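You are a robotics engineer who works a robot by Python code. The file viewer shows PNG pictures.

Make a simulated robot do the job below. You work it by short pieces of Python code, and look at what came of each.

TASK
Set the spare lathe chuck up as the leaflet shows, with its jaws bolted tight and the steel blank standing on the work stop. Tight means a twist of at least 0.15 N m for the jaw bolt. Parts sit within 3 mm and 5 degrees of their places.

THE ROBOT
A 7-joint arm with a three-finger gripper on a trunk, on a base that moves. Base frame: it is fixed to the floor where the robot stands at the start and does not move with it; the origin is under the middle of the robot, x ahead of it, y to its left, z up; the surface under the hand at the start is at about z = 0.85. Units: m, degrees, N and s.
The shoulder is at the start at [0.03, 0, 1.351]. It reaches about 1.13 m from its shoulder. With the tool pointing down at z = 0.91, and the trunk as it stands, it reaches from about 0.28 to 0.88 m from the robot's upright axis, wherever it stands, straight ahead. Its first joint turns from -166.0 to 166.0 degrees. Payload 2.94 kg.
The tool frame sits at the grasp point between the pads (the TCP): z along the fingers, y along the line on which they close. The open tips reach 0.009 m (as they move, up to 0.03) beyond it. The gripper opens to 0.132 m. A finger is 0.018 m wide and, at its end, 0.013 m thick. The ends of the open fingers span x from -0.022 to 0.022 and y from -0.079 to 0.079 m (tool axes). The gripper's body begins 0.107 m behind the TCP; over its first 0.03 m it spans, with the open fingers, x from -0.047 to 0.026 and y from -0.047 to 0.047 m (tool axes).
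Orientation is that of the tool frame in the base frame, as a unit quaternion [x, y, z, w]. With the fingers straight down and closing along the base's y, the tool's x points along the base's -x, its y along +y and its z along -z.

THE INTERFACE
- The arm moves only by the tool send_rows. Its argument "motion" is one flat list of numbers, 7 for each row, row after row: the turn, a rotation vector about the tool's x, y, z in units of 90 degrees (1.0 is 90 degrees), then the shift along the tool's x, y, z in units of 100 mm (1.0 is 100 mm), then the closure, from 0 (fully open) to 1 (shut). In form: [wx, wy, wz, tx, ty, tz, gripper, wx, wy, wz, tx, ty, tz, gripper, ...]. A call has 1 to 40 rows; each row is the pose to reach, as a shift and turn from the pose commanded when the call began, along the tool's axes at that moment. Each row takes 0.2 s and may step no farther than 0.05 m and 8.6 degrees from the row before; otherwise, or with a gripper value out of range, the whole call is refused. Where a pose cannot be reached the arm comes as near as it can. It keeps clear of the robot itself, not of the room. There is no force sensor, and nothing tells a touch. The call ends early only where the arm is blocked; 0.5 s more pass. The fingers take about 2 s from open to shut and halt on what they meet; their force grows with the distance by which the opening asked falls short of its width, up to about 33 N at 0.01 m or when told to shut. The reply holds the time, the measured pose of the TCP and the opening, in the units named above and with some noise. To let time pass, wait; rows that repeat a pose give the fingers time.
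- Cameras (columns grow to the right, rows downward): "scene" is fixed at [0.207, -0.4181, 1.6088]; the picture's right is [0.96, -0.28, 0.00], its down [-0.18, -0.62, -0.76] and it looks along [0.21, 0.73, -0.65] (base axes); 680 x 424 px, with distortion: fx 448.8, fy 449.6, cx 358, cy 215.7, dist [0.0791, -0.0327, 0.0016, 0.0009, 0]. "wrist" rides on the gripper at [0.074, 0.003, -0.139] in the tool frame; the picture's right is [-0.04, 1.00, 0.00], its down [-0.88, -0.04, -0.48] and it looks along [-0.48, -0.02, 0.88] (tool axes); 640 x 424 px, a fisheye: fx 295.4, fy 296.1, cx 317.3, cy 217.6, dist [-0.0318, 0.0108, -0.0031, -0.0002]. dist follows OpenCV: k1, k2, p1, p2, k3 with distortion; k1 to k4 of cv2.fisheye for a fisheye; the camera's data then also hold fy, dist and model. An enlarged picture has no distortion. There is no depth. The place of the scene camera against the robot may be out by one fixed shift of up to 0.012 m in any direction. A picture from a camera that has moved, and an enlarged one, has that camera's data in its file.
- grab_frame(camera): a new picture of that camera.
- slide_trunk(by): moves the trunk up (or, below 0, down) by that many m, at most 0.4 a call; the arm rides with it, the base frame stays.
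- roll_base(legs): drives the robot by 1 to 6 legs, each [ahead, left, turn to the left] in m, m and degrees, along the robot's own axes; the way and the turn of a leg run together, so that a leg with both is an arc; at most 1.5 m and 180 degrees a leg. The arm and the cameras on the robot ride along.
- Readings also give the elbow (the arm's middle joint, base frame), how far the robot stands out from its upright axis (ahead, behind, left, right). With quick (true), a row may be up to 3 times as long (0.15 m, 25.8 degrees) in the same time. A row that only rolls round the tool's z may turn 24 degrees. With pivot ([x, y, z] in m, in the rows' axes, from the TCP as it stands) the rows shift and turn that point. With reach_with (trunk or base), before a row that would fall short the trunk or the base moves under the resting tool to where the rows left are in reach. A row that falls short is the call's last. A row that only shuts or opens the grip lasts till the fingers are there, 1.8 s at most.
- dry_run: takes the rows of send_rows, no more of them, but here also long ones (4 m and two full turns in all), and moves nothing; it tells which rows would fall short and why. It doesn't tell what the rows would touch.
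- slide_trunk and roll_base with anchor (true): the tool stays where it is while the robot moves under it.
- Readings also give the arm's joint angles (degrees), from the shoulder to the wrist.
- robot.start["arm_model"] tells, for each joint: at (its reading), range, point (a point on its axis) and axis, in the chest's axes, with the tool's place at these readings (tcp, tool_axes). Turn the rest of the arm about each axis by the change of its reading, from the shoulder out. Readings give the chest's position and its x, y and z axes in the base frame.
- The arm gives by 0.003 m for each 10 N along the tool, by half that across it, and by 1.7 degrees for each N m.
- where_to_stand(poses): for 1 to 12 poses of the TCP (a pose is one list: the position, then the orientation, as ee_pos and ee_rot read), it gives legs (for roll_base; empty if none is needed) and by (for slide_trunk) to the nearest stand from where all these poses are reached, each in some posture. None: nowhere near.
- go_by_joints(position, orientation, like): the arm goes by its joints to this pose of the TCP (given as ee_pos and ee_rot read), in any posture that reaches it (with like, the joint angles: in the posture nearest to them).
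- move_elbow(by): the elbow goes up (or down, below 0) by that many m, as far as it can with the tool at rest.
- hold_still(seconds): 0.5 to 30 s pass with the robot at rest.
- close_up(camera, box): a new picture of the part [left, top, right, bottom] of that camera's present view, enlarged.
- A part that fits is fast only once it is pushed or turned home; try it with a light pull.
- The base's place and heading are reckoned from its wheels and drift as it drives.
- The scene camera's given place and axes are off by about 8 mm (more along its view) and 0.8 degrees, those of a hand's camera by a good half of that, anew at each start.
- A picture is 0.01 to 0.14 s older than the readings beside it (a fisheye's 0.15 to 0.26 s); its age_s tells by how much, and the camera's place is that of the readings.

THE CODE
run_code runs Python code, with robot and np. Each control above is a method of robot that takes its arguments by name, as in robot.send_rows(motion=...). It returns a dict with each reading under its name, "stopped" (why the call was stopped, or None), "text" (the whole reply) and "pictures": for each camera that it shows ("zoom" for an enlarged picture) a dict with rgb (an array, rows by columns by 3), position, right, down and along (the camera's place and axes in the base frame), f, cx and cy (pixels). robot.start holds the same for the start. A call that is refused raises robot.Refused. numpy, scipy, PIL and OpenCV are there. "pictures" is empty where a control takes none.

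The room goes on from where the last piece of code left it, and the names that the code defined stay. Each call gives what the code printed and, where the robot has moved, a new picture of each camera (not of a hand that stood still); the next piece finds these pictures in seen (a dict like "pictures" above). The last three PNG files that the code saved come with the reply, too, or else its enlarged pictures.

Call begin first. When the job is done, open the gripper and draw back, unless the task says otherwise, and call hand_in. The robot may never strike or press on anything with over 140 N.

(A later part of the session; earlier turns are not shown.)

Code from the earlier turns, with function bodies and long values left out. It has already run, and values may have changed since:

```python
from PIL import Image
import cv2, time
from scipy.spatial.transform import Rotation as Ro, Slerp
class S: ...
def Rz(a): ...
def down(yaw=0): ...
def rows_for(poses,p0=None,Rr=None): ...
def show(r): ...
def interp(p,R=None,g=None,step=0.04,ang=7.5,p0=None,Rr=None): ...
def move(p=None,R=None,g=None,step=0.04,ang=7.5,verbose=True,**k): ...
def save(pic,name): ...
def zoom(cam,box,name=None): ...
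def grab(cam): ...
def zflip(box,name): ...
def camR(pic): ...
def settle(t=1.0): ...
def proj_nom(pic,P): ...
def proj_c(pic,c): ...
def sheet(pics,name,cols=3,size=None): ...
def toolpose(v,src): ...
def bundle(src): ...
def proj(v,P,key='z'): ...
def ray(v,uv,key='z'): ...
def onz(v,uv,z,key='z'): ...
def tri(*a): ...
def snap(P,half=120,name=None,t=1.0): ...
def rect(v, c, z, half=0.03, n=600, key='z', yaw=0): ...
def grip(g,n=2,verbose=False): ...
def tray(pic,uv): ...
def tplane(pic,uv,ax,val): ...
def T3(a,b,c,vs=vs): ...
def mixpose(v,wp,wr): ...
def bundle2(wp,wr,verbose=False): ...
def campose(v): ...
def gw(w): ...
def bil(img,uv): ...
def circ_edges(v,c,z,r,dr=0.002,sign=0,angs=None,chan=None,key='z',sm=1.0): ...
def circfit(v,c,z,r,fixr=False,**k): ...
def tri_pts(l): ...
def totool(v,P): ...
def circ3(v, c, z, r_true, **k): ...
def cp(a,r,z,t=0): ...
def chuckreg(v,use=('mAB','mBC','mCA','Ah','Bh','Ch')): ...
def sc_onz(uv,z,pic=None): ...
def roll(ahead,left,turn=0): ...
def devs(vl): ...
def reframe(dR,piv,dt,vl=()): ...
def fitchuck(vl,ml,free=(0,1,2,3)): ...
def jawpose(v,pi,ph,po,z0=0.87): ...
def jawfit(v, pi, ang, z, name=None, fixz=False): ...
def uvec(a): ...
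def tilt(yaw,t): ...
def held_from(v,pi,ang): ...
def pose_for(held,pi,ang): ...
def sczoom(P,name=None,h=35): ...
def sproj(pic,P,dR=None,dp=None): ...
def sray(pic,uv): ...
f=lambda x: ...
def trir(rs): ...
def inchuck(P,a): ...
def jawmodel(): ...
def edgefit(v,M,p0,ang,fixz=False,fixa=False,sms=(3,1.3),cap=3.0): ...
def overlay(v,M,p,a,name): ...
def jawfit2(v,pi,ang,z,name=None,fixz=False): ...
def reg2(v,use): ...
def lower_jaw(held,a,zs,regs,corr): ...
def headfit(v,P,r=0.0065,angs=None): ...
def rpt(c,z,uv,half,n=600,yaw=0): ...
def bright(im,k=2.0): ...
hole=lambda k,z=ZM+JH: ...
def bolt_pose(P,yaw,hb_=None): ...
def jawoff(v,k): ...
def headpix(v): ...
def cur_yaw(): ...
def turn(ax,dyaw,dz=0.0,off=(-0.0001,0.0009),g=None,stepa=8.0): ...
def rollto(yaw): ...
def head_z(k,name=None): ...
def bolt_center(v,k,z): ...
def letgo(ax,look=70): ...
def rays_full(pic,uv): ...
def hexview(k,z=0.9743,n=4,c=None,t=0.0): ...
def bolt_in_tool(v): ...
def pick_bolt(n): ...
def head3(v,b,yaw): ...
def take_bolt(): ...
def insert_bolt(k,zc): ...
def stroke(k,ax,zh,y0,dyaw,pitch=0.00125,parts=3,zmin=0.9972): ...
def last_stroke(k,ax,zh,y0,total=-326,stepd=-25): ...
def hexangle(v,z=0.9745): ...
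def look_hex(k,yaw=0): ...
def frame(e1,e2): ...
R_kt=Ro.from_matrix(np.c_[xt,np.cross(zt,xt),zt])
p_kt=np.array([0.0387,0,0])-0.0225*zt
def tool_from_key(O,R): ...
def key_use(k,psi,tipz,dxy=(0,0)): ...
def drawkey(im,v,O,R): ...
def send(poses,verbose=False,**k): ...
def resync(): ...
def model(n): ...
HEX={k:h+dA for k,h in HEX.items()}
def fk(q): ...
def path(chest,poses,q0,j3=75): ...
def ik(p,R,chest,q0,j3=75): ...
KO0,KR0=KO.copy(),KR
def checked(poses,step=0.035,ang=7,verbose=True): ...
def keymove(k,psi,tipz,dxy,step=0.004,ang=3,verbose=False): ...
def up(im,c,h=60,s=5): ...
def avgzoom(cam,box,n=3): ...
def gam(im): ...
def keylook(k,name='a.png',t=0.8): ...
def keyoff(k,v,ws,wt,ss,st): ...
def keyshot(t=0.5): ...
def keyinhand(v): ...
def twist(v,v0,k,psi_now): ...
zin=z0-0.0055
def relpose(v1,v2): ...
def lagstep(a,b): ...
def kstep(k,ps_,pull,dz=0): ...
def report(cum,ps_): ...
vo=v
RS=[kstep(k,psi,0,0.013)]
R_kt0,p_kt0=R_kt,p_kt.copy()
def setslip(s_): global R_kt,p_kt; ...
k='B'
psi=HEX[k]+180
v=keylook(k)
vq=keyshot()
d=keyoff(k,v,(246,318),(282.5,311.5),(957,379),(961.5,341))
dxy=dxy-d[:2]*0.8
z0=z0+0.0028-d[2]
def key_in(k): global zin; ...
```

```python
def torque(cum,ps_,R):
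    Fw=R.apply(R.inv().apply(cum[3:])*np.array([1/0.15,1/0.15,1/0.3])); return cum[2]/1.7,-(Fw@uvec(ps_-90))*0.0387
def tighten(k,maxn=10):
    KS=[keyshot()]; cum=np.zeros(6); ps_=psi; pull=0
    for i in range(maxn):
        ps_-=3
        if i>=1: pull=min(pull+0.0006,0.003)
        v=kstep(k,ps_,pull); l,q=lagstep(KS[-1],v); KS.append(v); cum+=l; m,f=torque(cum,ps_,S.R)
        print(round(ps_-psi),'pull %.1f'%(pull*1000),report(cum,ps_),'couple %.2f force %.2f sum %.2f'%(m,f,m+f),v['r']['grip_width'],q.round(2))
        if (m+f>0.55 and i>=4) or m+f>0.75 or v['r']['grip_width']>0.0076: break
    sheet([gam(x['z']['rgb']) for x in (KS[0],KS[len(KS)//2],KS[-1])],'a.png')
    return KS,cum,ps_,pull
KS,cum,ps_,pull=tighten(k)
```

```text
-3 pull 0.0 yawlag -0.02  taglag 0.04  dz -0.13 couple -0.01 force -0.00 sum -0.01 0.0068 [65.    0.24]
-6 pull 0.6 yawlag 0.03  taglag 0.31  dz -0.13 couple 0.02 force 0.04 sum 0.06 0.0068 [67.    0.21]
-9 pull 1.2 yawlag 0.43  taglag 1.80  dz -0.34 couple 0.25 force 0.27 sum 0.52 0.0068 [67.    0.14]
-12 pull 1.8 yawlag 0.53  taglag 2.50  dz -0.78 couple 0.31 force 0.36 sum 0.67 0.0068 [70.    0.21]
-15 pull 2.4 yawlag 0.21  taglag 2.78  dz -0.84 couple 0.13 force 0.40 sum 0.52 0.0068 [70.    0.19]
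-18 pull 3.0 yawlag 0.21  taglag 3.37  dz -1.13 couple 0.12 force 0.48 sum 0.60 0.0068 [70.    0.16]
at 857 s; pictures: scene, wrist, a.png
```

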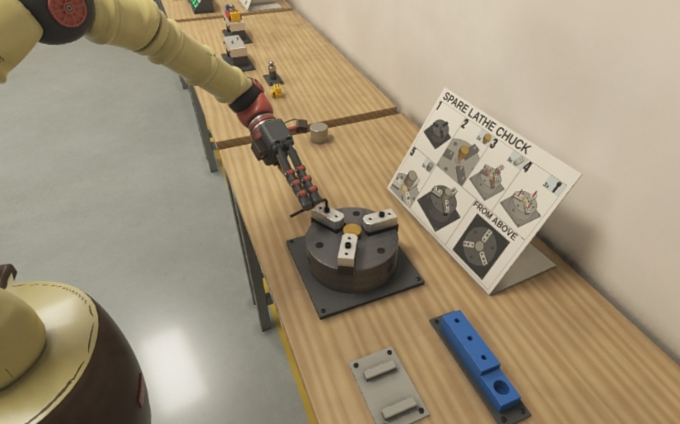

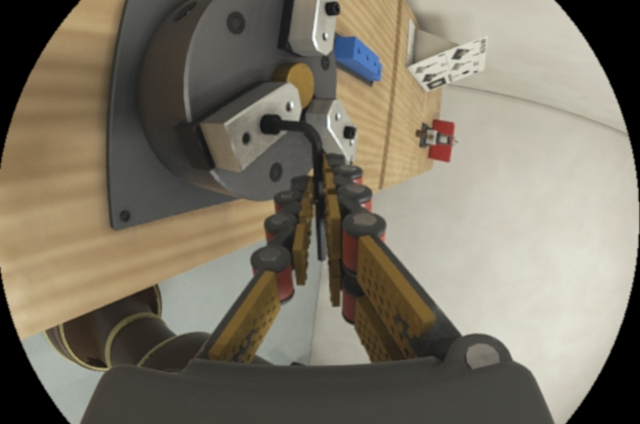

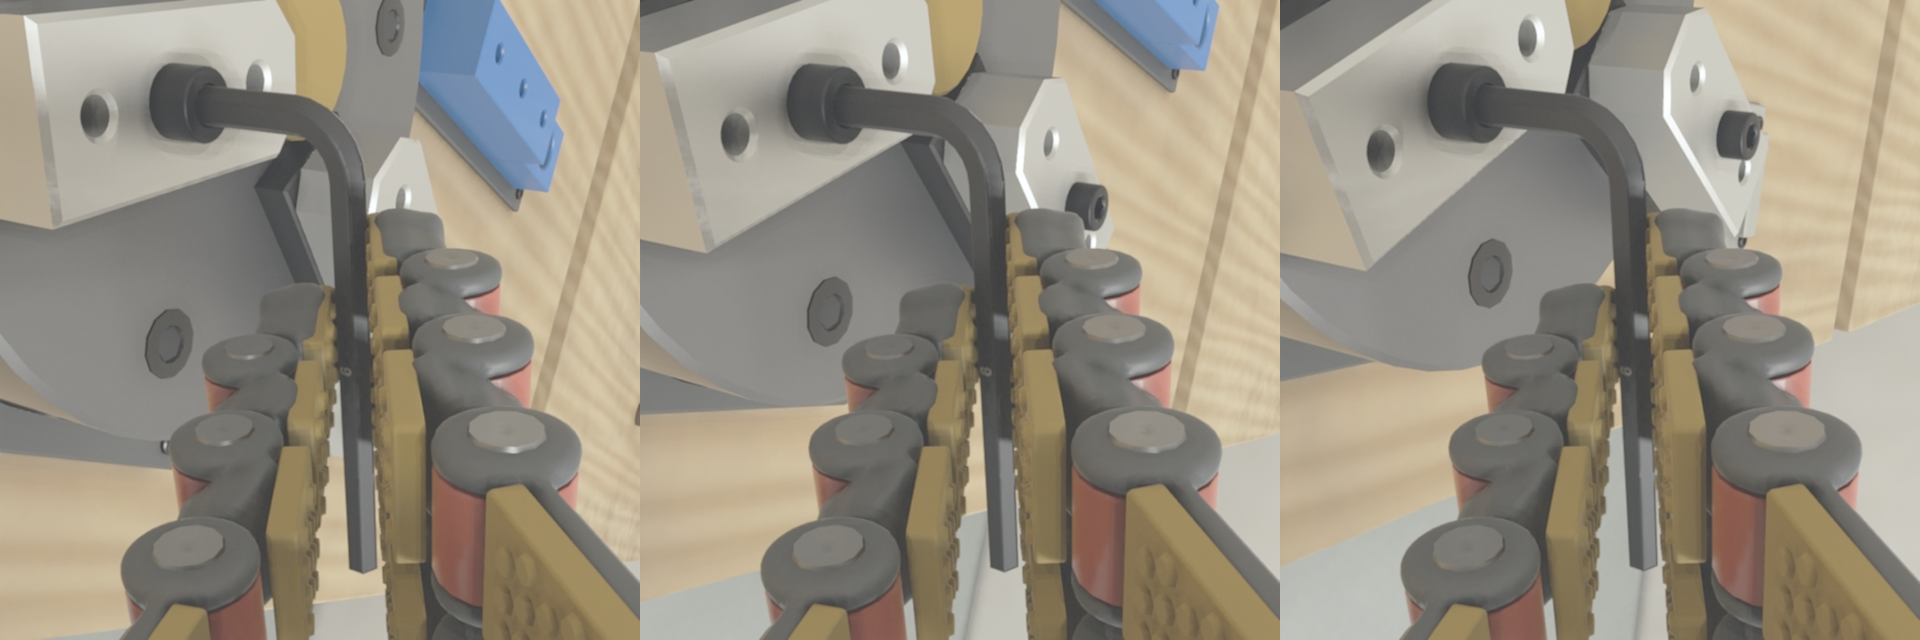

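```python
def key_out(k,KS,cum,ps_,pull):
    lag=-cum[3:]@uvec(ps_-90)/1000; ps_+=1.5; pull=pull-lag
    v=kstep(k,ps_,pull); l,q=lagstep(KS[-1],v); cum=cum+l; print('unloaded',l.round(2),report(cum,ps_))
    for dz in (0.003,0.007,0.012):
        v2=kstep(k,ps_,pull,dz); l,q=lagstep(v,v2); cum=cum+l; v=v2; print(dz,report(cum,ps_),v['r']['grip_width'])
    return v
vo2=key_out(k,KS,cum,ps_,pull)
sheet([gam(x['z']['rgb'][40:200,130:290].repeat(3,0).repeat(3,1)) for x in (vq,vo2)]+[gam(x['z']['rgb'][480:640,280:440].repeat(3,0).repeat(3,1)) for x in (vq,vo2)],'b.png',cols=4)
move(S.p+[0,0,0.03],step=0.01,verbose=False)
setslip(4.0)
k='C'; psi=HEX[k]+180; dxy=np.array([-0.001,0.0012])
checked([tool_from_key(*key_use(k,psi,1.02,dxy)),tool_from_key(*key_use(k,psi,0.995,dxy))],step=0.02,ang=5)
keymove(k,psi,0.9825,dxy,step=0.005); v=keylook(k); print(devs([v]).round(2))
```

```text
unloaded [ 0.2   0.28 -0.23 -1.36  3.3   1.02] yawlag -0.02  taglag -0.22  dz -0.10
0.003 yawlag 0.05  taglag -0.07  dz -1.79 0.0068
0.007 yawlag 0.17  taglag 0.37  dz -0.53 0.0068
0.012 yawlag 0.18  taglag -0.40  dz -0.92 0.0068
t 864.5 pos [0.3348, 0.1971, 1.0666] rot [0.775, 0.385, 0.203, 0.458] w 0.0068 stop None J [-26.0, -11.7, 52.2, 99.5, -86.8, 52.4, -140.0]
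t 865.5 pos [0.3345, 0.1981, 1.0416] rot [0.775, 0.383, 0.202, 0.459] w 0.0068 stop None J [-26.1, -10.2, 54.2, 98.9, -88.9, 52.4, -136.4]
[[ 2.98 -3.12  2.34 -0.25 -0.01 -0.42]]
at 867 s; pictures: scene, wrist, b.png, a.png
```

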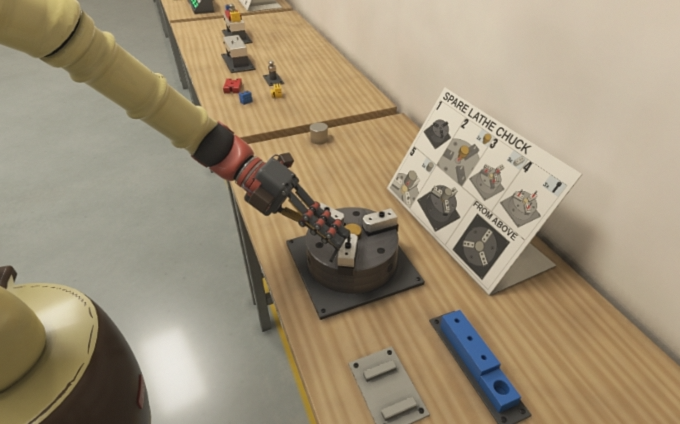

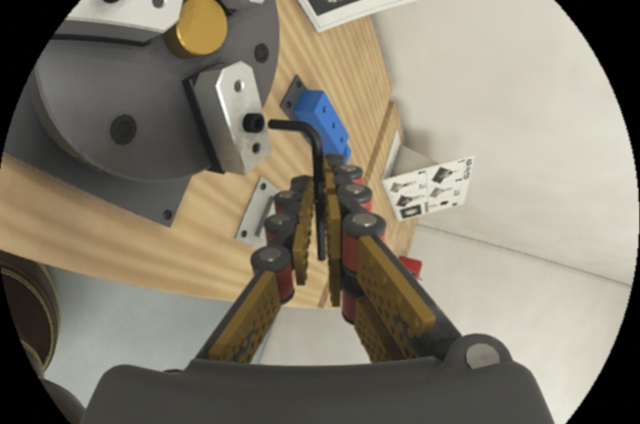

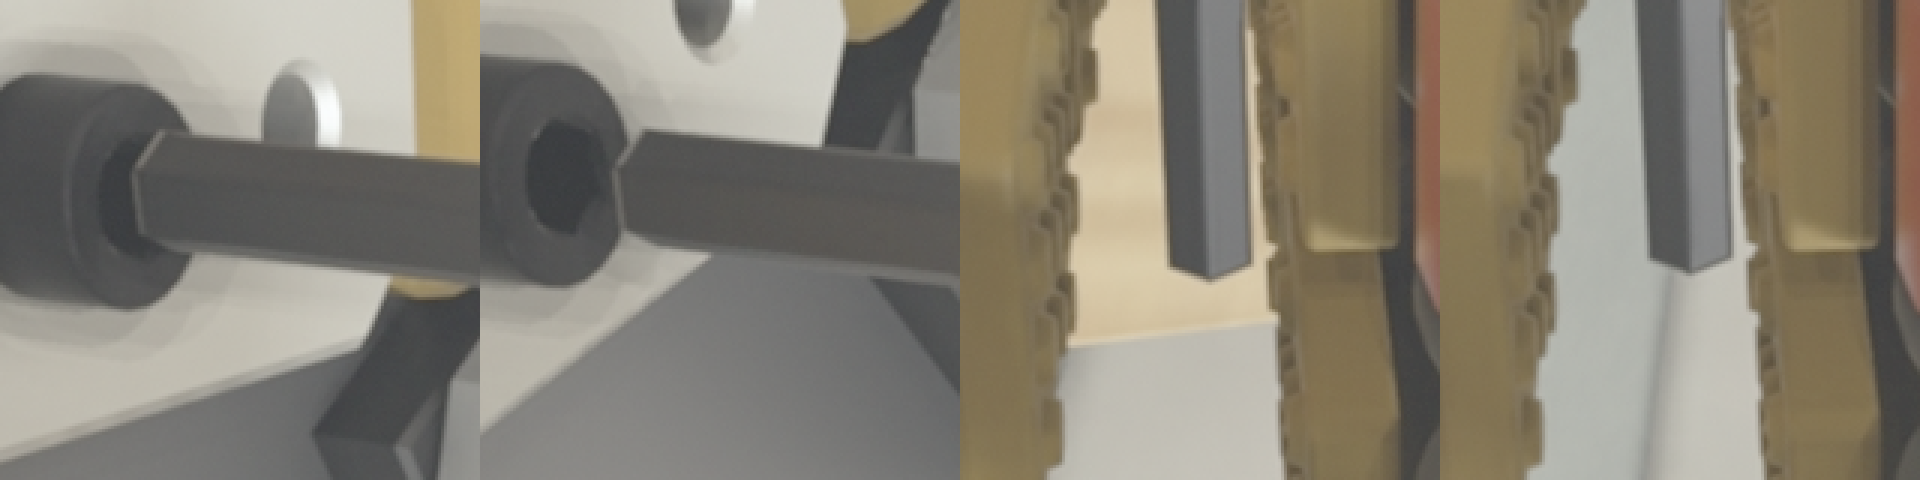

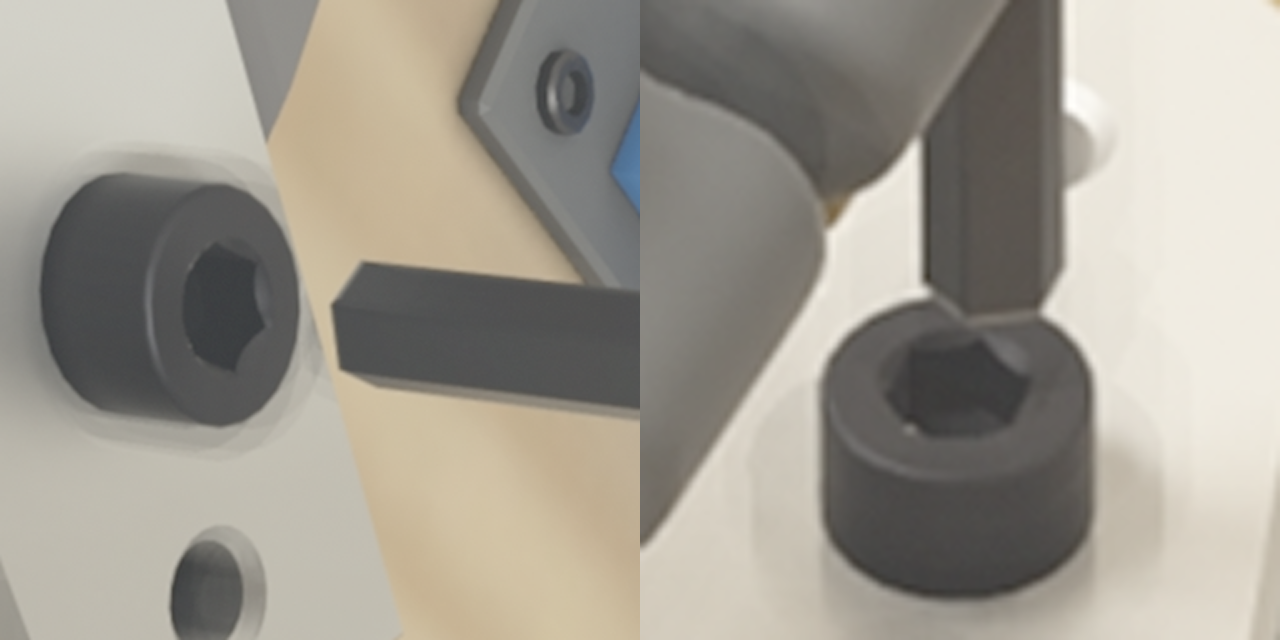

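```python
d=keyoff(k,v,(228,304),(372,324.5),(957,387),(995,275.5))
dxy=dxy-d[:2]; z0=0.9825-d[2]; print(z0,dxy)
keymove(k,psi,z0+0.003,dxy,step=0.002); v=keylook(k); print(devs([v]).round(2))
```

```text
tip - socket mm [ 1.34 -1.83  8.55] res [ 0.5 -0.6 -0.7  0.5]
0.9739463116195993 [-0.0023  0.003 ]
[[ 3.07 -2.36  2.57 -0.25 -0.   -0.44]]
at 869 s; pictures: scene, wrist, a.png
```

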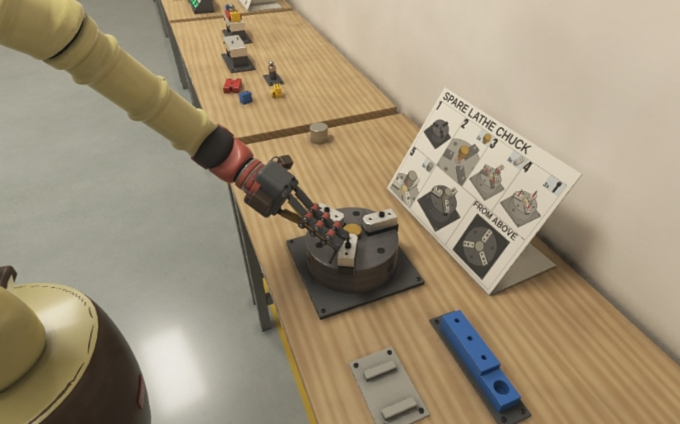

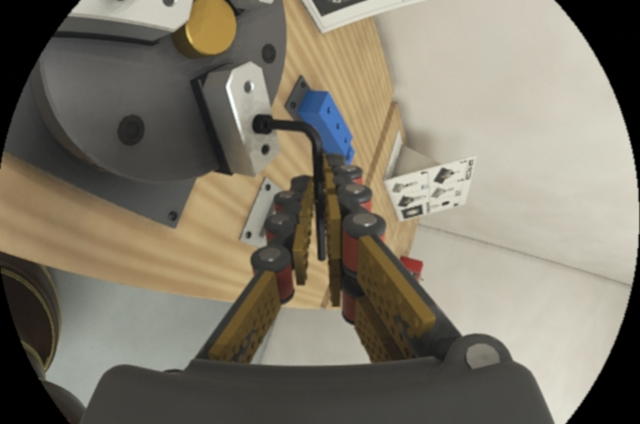

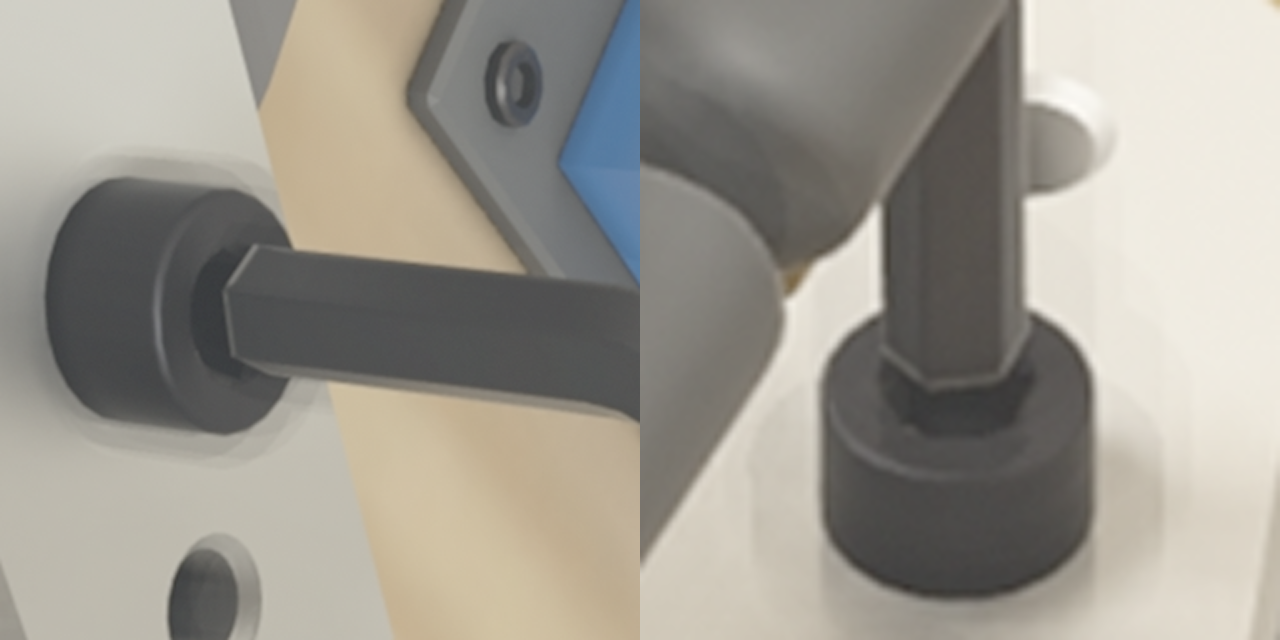

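```python
d=keyoff(k,v,(235,311),(265.5,310),(957,387),(956.5,341.5))
dxy=dxy-d[:2]*0.8; z0=z0+0.003-d[2]; print(z0,dxy)
ok=key_in(k)
if ok:
    Image.open('a.png').save('b.png')
    KS,cum,ps_,pull=tighten(k)
```

```text
tip - socket mm [0.05 0.47 2.46] res [ 0.5 -0.6 -0.6  0.5]
0.9744903941156056 [-0.0024  0.0026]
[ 0.14 -0.33 -0.05 -0.13 -0.16  0.98]
[-0.14  0.24 -0.04  0.29  0.27 -0.58]
-3 pull 0.0 yawlag 0.27  taglag -0.15  dz 0.04 couple 0.16 force -0.02 sum 0.13 0.0068 [54.    0.26]
-6 pull 0.6 yawlag 0.71  taglag 1.12  dz 0.06 couple 0.42 force 0.18 sum 0.60 0.0068 [66.    0.21]
-9 pull 1.2 yawlag 0.91  taglag 1.91  dz -0.25 couple 0.54 force 0.29 sum 0.83 0.0068 [70.    0.22]
at 878 s; pictures: scene, wrist, b.png, a.png
```

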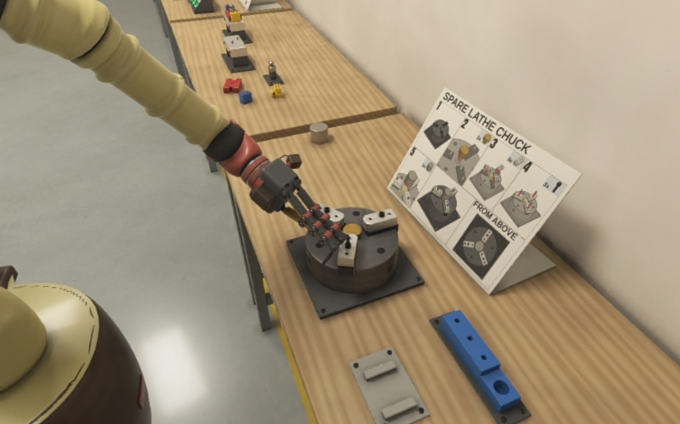

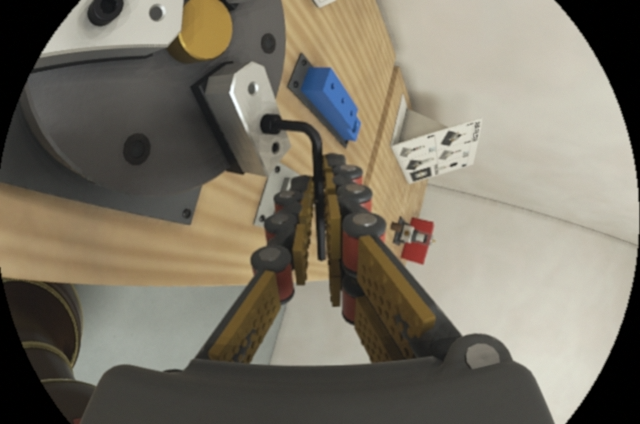

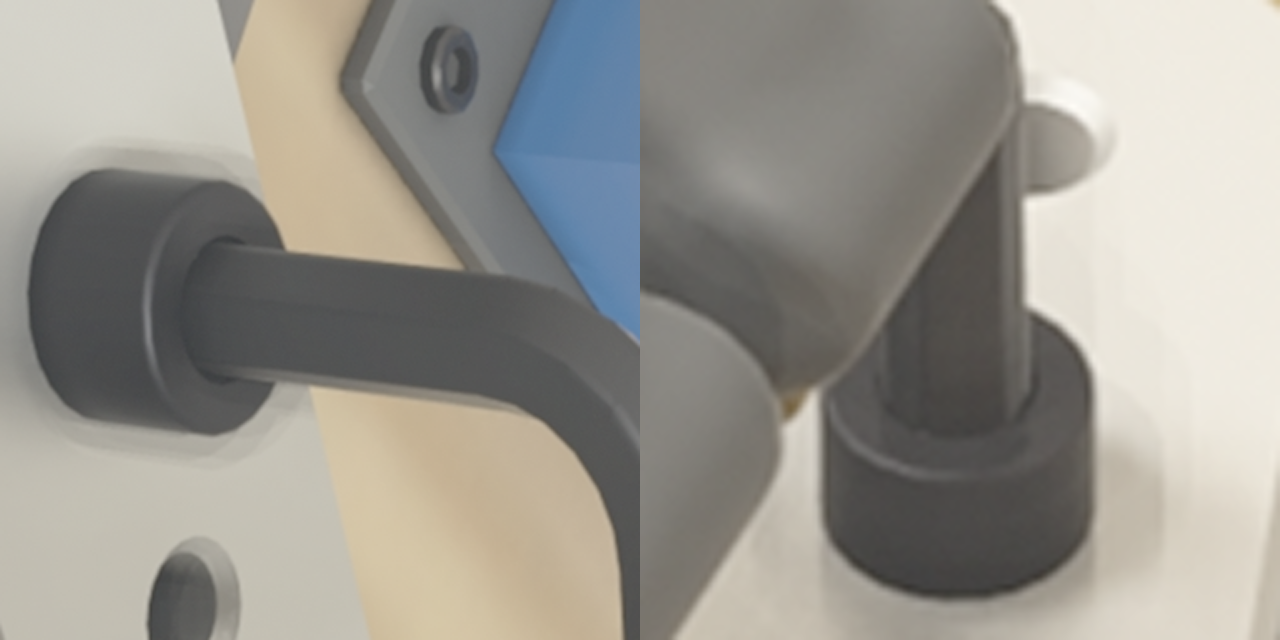

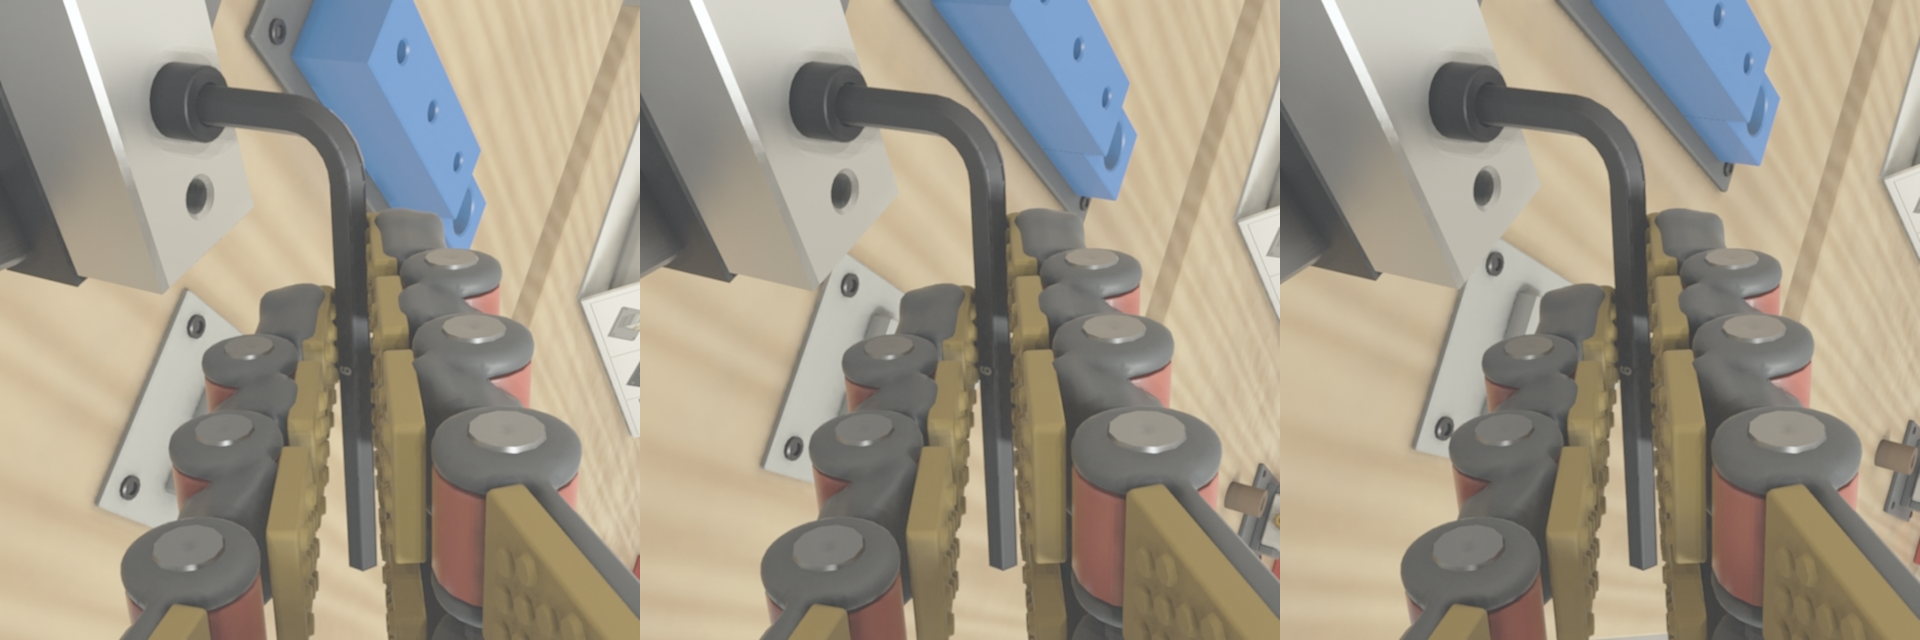

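```python
for i in range(2):
    ps_-=3; pull+=0.0007
    v=kstep(k,ps_,pull); l,q=lagstep(KS[-1],v); KS.append(v); cum+=l; m,f=torque(cum,ps_,S.R)
    print(round(ps_-psi),'pull %.1f'%(pull*1000),report(cum,ps_),'couple %.2f force %.2f sum %.2f'%(m,f,m+f),v['r']['grip_width'],q.round(2))
    if m+f>1.15: break
vo3=key_out(k,KS,cum,ps_,pull)
sheet([gam(x['z']['rgb']) for x in (KS[0],KS[-1],vo3)],'a.png')
sheet([gam(x['z']['rgb'][480:640,280:440].repeat(3,0).repeat(3,1)) for x in (vo2,vo3)],'b.png',cols=2)
```

```text
-12 pull 1.9 yawlag 0.73  taglag 2.71  dz -0.58 couple 0.43 force 0.40 sum 0.83 0.0068 [78.    0.26]
-15 pull 2.6 yawlag 0.80  taglag 2.98  dz -0.74 couple 0.47 force 0.44 sum 0.91 0.0068 [77.    0.21]
unloaded [ 0.12 -0.07 -0.13 -2.08  2.3   0.61] yawlag 0.66  taglag -0.14  dz -0.13
0.003 yawlag 0.75  taglag 0.18  dz -1.52 0.0066
0.007 yawlag 0.62  taglag 1.11  dz -0.54 0.0066
0.012 yawlag 0.63  taglag 0.98  dz -0.54 0.0066
at 886 s; pictures: scene, wrist, a.png, b.png
```

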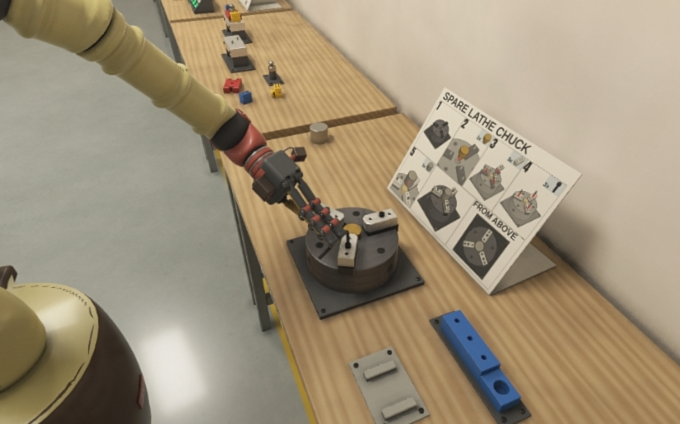

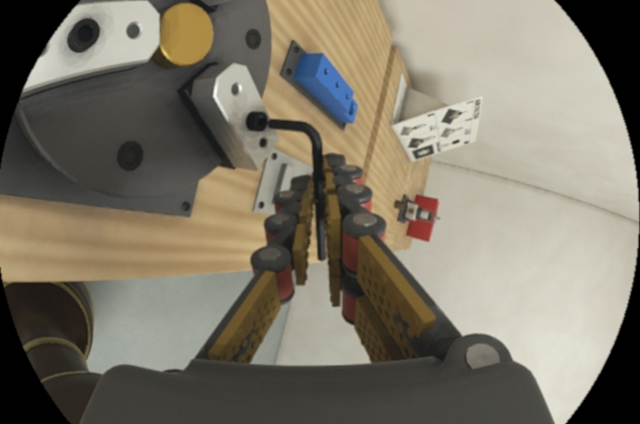

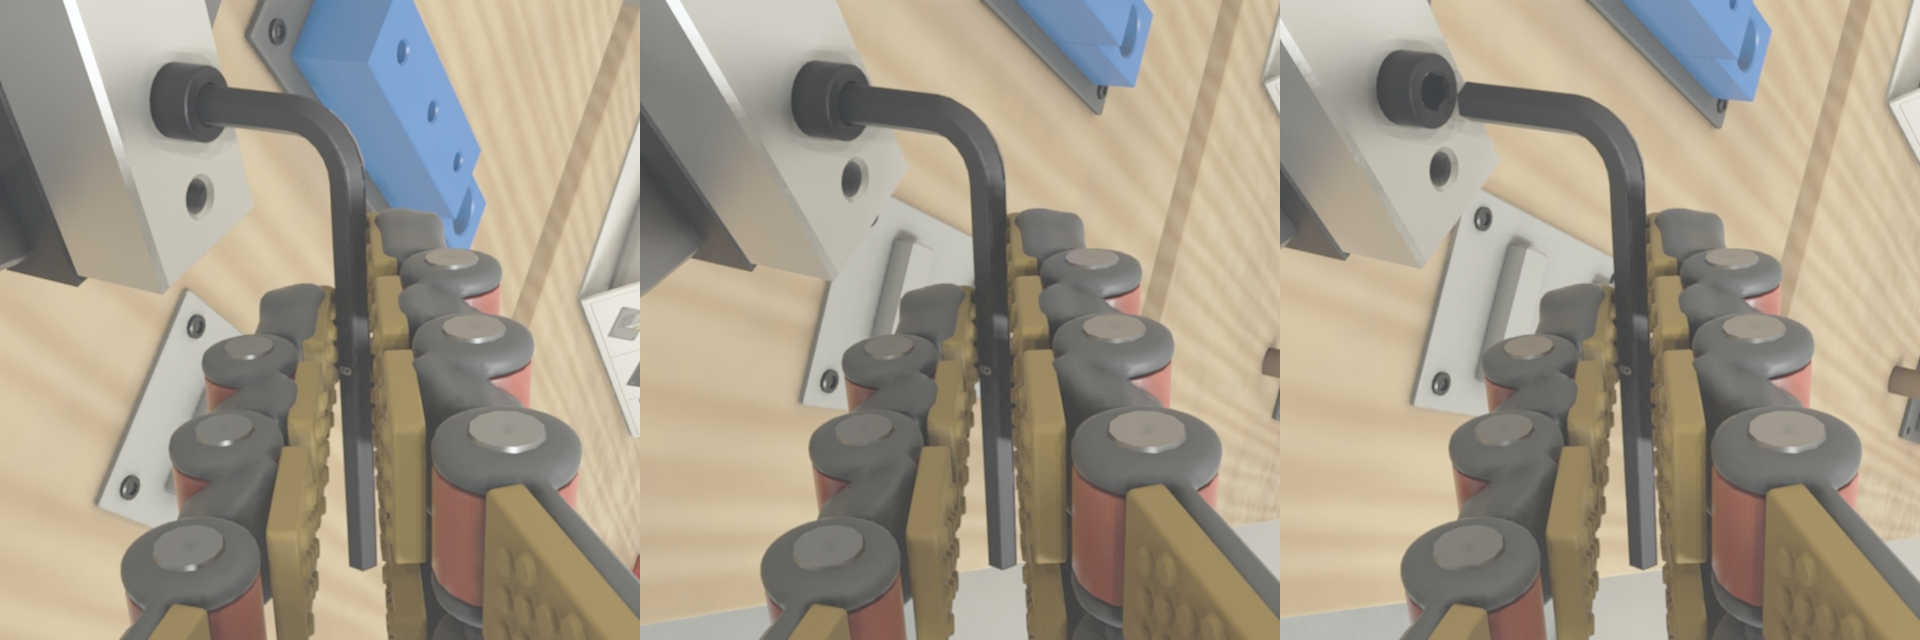

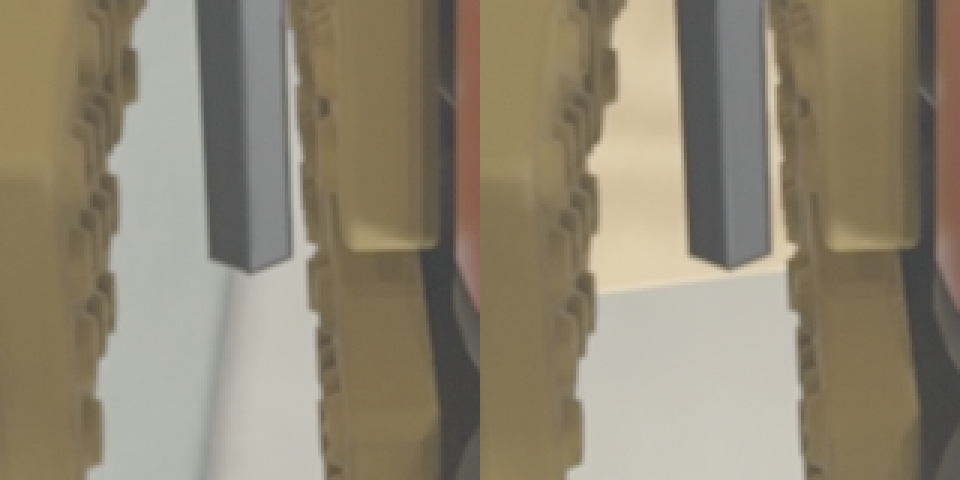

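```python
move(S.p+[0,0,0.04],step=0.012,verbose=False); setslip(4.4)
checked([(np.array([0.36,0.26,1.09]),down(97))],step=0.02,ang=6); S.yaw=97
def look_hex(k,yaw,z):
    R=down(yaw); move(hole(k,z)-R.apply([0.0713,0.0038,0]),R,verbose=False,ang=8,step=0.025); S.yaw=yaw
    v=hexview(k,z=0.9745,n=5,t=0.8); print(k,v['X']); return v
HV2={k:look_hex(k,97,1.04) for k in 'CAB'}
sheet([cv2.resize(HV2[k]['hex'],(640,640)) for k in 'ABC'],'a.png')
```

```text
t 892.5 pos [0.3642, 0.2592, 1.092] rot [0.748, -0.664, 0.0, 0.0] w 0.0066 stop None J [-9.8, 5.3, 36.8, 70.7, -0.1, 67.0, -87.0]
C [0.3696 0.2188 0.9745]
A [0.4652 0.2906 0.9745]
B [0.3553 0.3368 0.9745]
at 899 s; pictures: scene, wrist, a.png
```

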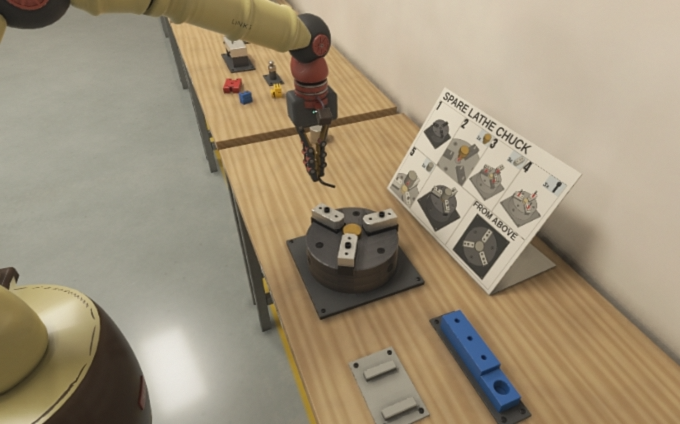

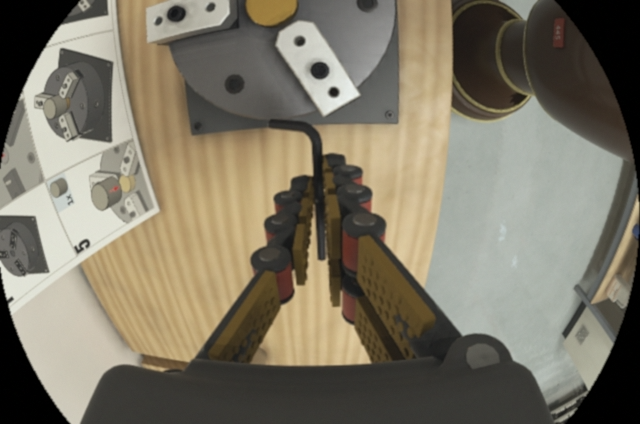

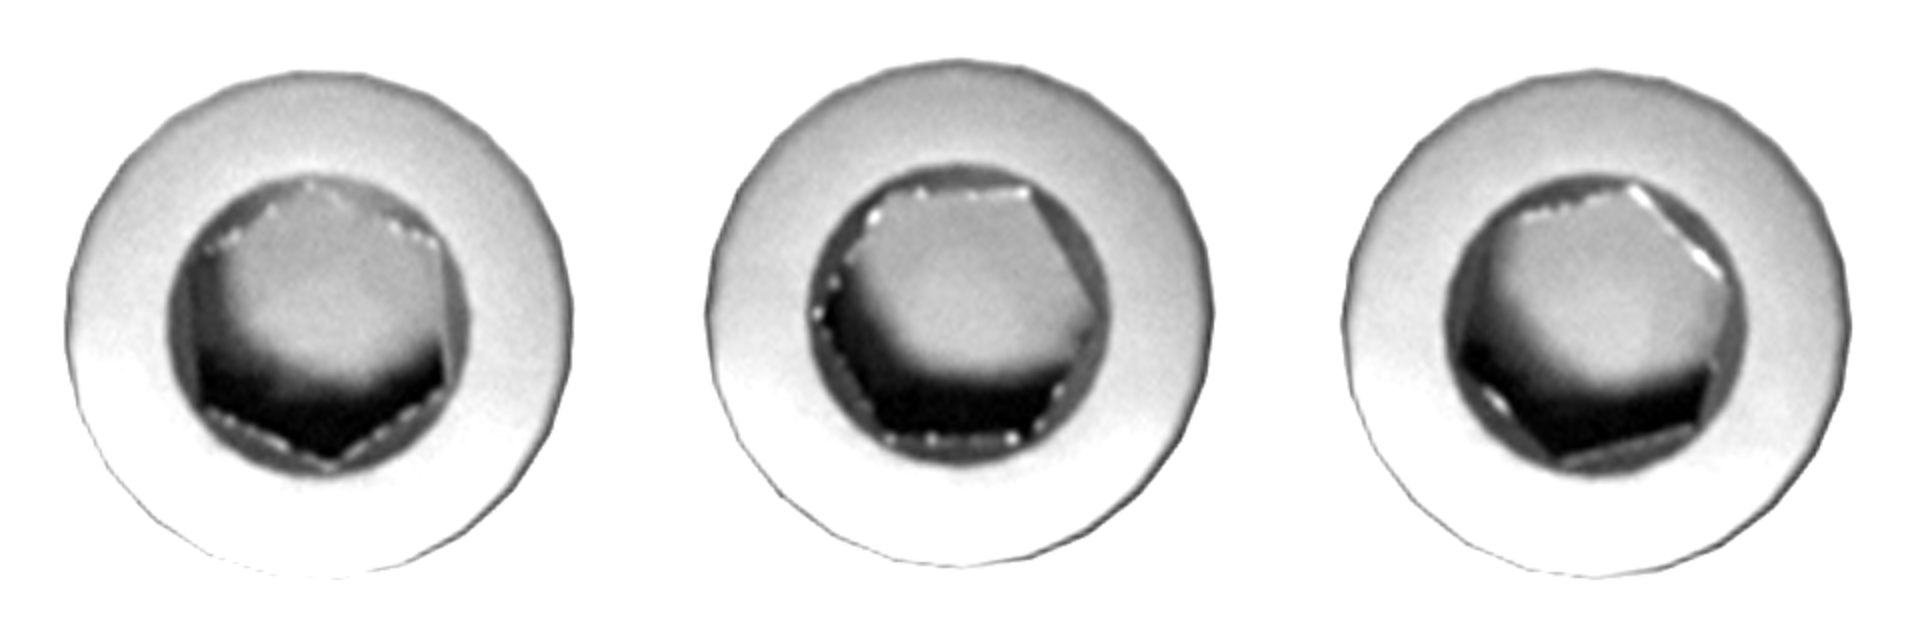

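```python
pk,Rk=tool_from_key(KO0,KR0)
checked([(np.array([0.37,0.25,1.08]),down(97)),(np.array([0.365,-0.03,1.02]),down(97)),(pk+[0,0,0.04],Rk)],step=0.03,ang=5)
move(pk+[0,0,0.008],Rk,step=0.008)
v=snap(KO0+KR0.apply([0.03,0.005,0]),half=85); im=drawkey(bright(v['z']['rgb'],1.3),v,KO0+[0,0,0.008],KR0)
for P in ([0.3461,-0.087,0.853],[0.4145,-0.0783,0.8525]):
    u=proj(v,P)[0]; cv2.circle(im,(int(u[0]),int(u[1])),2,(0,255,0),-1)
Image.fromarray(im).save('a.png'); sczoom(KO0+KR0.apply([0.03,0,0]),'b.png'); print(devs([v]).round(2))
```

```text
t 901.9 pos [0.3725, 0.247, 1.0832] rot [0.748, -0.664, 0.0, 0.001] w 0.0066 stop None J [-8.5, 7.5, 35.2, 70.9, -0.2, 66.1, -88.3]
t 905.1 pos [0.3679, -0.0309, 1.0221] rot [0.748, -0.664, 0.0, 0.001] w 0.0066 stop None J [17.4, 11.9, 36.4, 70.5, -0.1, 60.9, -114.3]
t 907.8 pos [0.3504, -0.0357, 0.9294] rot [0.73, -0.631, 0.144, -0.217] w 0.0066 stop None J [26.7, -4.9, 60.3, 81.1, 46.5, 27.8, -163.9]
t 909.3 pos [0.3487, -0.0344, 0.8966] rot [0.729, -0.633, 0.143, -0.217] w 0.0066 stop None J [26.8, -4.2, 63.6, 78.8, 48.9, 26.8, -166.7]
[[ 1.61 -1.55  2.36 -0.17  0.09 -0.36]]
at 910 s; pictures: scene, wrist, a.png, b.png
```

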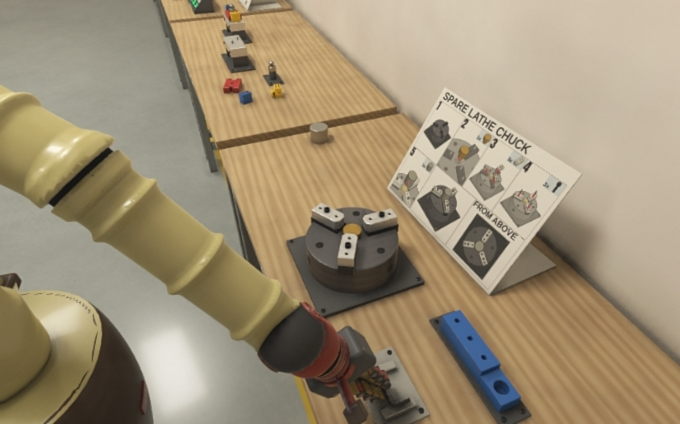

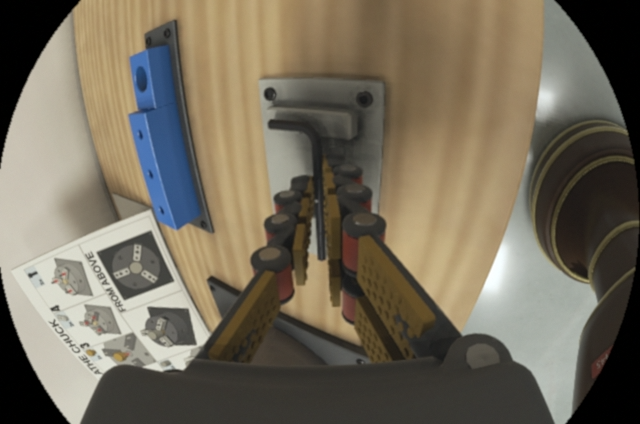

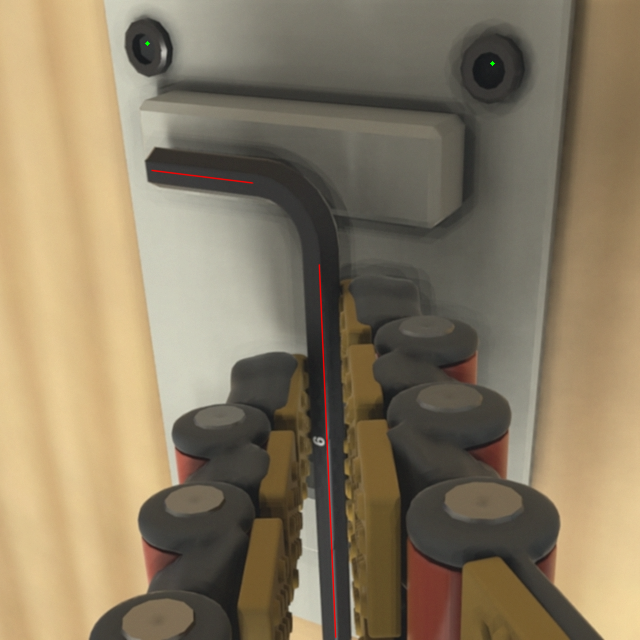

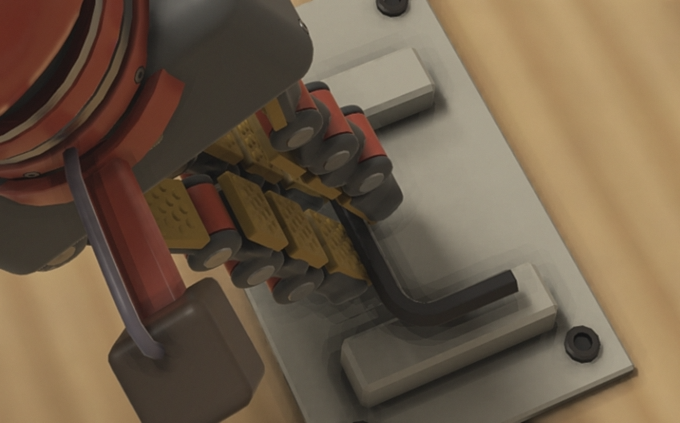

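```python
move(pk+[0,0,0.0008],Rk,step=0.002)
sczoom(KO0+KR0.apply([0.03,0,0]),'c.png')
grip(gw(0.0125),3,True); settle(0.5)
move(S.p-Rk.apply([0,0,0.012]),step=0.003,verbose=False); move(S.p-Rk.apply([0,0,0.02])+[0,0,0.015],step=0.01)
move([0.365,-0.03,0.96],down(97),g=gw(0.05),step=0.02,ang=5)
v=snap(KO0+KR0.apply([0.03,0.005,0]),half=85); Image.fromarray(drawkey(bright(v['z']['rgb'],1.3),v,KO0,KR0)).save('a.png')
sczoom(KO0+KR0.apply([0.03,0,0]),'b.png');
```

```text
t 911.5 pos [0.3509, -0.0347, 0.891] rot [0.73, -0.632, 0.144, -0.217] w 0.0066 stop None J [26.7, -4.5, 64.5, 78.2, 49.0, 26.7, -166.7]
t 912.7 pos [0.3499, -0.0348, 0.8883] rot [0.73, -0.632, 0.144, -0.217] w 0.0126 stop None J [26.8, -4.5, 64.5, 78.2, 49.0, 26.7, -166.8]
t 915.8 pos [0.3346, -0.0406, 0.9308] rot [0.73, -0.632, 0.144, -0.217] w 0.0126 stop None J [28.1, -8.6, 61.5, 82.2, 44.8, 29.5, -163.1]
t 917.7 pos [0.3669, -0.0324, 0.9627] rot [0.746, -0.666, 0.002, 0.0] w 0.0499 stop None J [17.5, 13.3, 38.9, 71.1, -0.1, 56.2, -114.0]
at 919 s; pictures: scene, wrist, c.png, a.png, b.png
```

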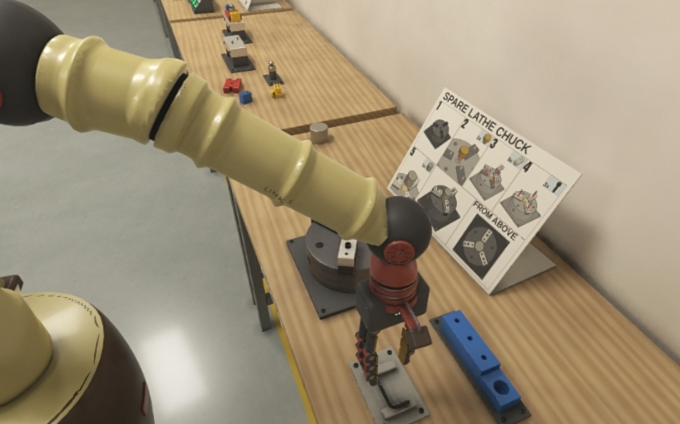

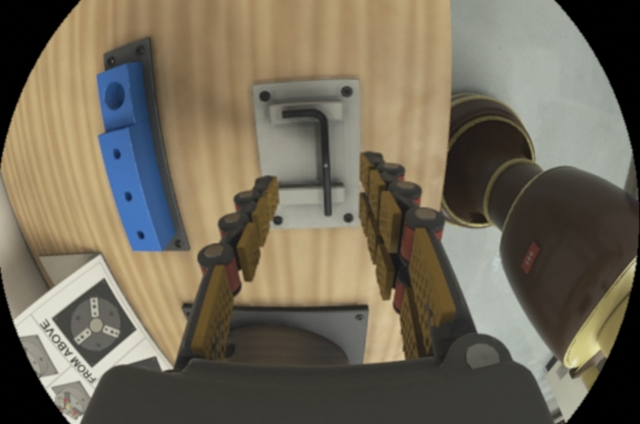

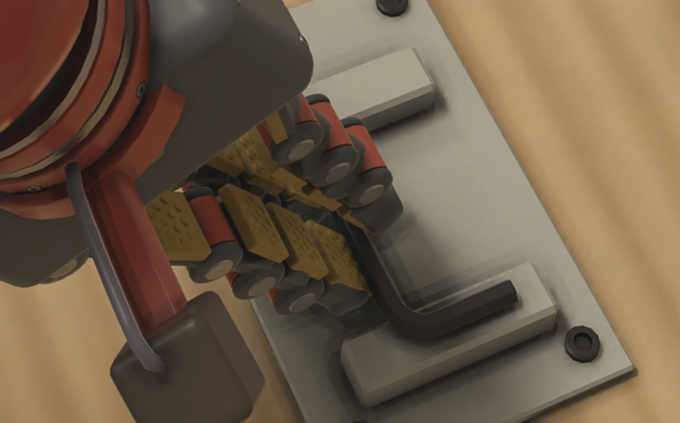

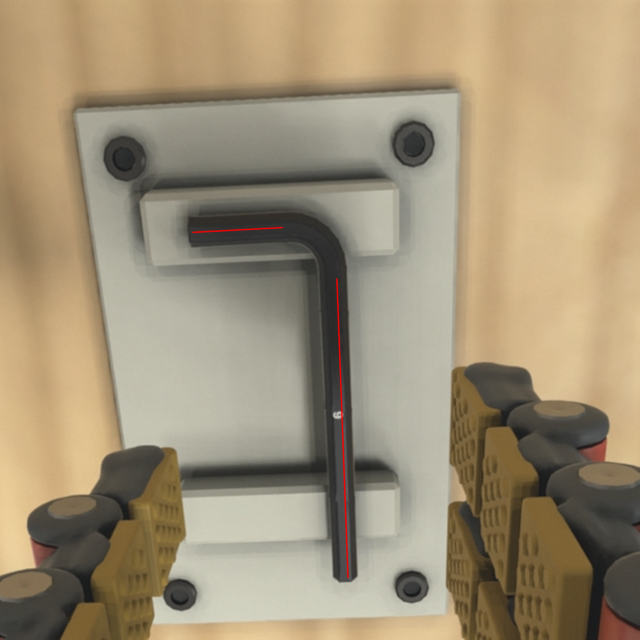

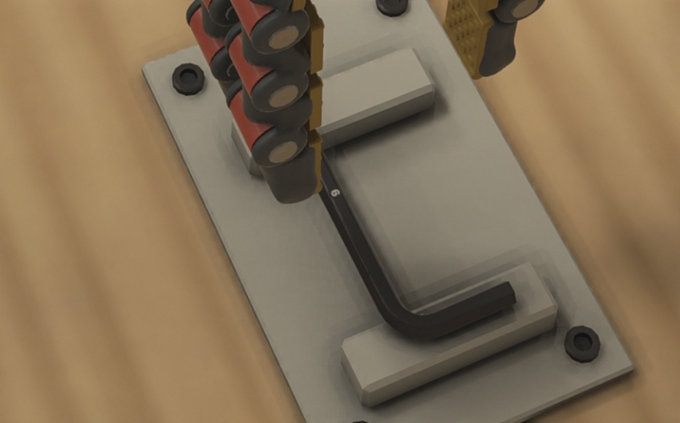

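```python
move([0.36,-0.02,1.08],down(60),g=0,verbose=False); move([0.28,0.12,1.08],down(7),verbose=False)
r=robot.slide_trunk(by=0.2); print(r['text'])
roll(0.13,0.37); resync()
vc=[]
move([0.42,0.32,1.12],down(7),verbose=False)
for yaw in [-83,7,97]:
    move(cp(0,0,1.04),down(yaw),g=0,verbose=False,ang=8); vc.append(snap(cp(0,0,0.95),half=135)); S.yaw=yaw
D=devs(vc); print(D.round(2))
reframe(Ro.from_rotvec(D[:,3:].mean(0)-[-0.05,0.0,-0.16],degrees=True),cp(0,0,1.04),np.zeros(3),vc)
sheet([v['z'] for v in vc],'a.png')
```

```text
clock: 926.4
ee_pos: [0.2847, 0.1177, 1.283]
ee_rot: [-0.059, 0.998, -0.002, 0.0]
grip_width: 0.132
joint angles: [4.3, -6.4, 36.2, 86.3, -0.1, 63.7, -11.1]
elbow: [-0.1105, 0.1473, 1.6969]
trunk travel left (down, up): [-0.369, 0.171]
robot x, y, heading: [-0.2592, 0.1578, -0.2]
stands out: [0.596, 0.295, 0.299, 0.27]
chest position: [-0.2581, 0.158, 1.3018]
chest axes: [[1.0, -0.0016, -0.0039], [0.0016, 1.0, -0.0007], [0.0039, 0.0007, 1.0]]
clock: 930.0
ee_pos: [0.4098, 0.4837, 1.283]
ee_rot: [-0.061, 0.998, -0.002, 0.0]
grip_width: 0.132
joint angles: [4.3, -6.4, 36.2, 86.3, -0.1, 63.7, -11.1]
elbow: [0.017, 0.5137, 1.697]
trunk travel left (down, up): [-0.366, 0.174]
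robot x, y, heading: [-0.1382, 0.522, -0.0]
stands out: [0.595, 0.291, 0.299, 0.271]
chest position: [-0.1323, 0.5225, 1.3029]
chest axes: [[1.0, 0.0013, -0.0037], [-0.0013, 1.0, -0.0009], [0.0037, 0.0009, 1.0]]
cmd [0.4011 0.486  1.08  ] [-0.0628  0.998  -0.     -0.    ] meas [0.4099, 0.4833, 1.2829] [-0.061, 0.998, -0.002, 0.0] [-0.1382, 0.5219, -0.0]
[[ 2.6  -1.25  2.62 -0.13 -0.2  -0.09]
 [ 3.2  -0.97  2.8   0.11  0.14 -0.53]
 [ 3.11 -0.9   2.38 -0.06  0.17 -0.3 ]]
at 947 s; pictures: scene, wrist, a.png
```

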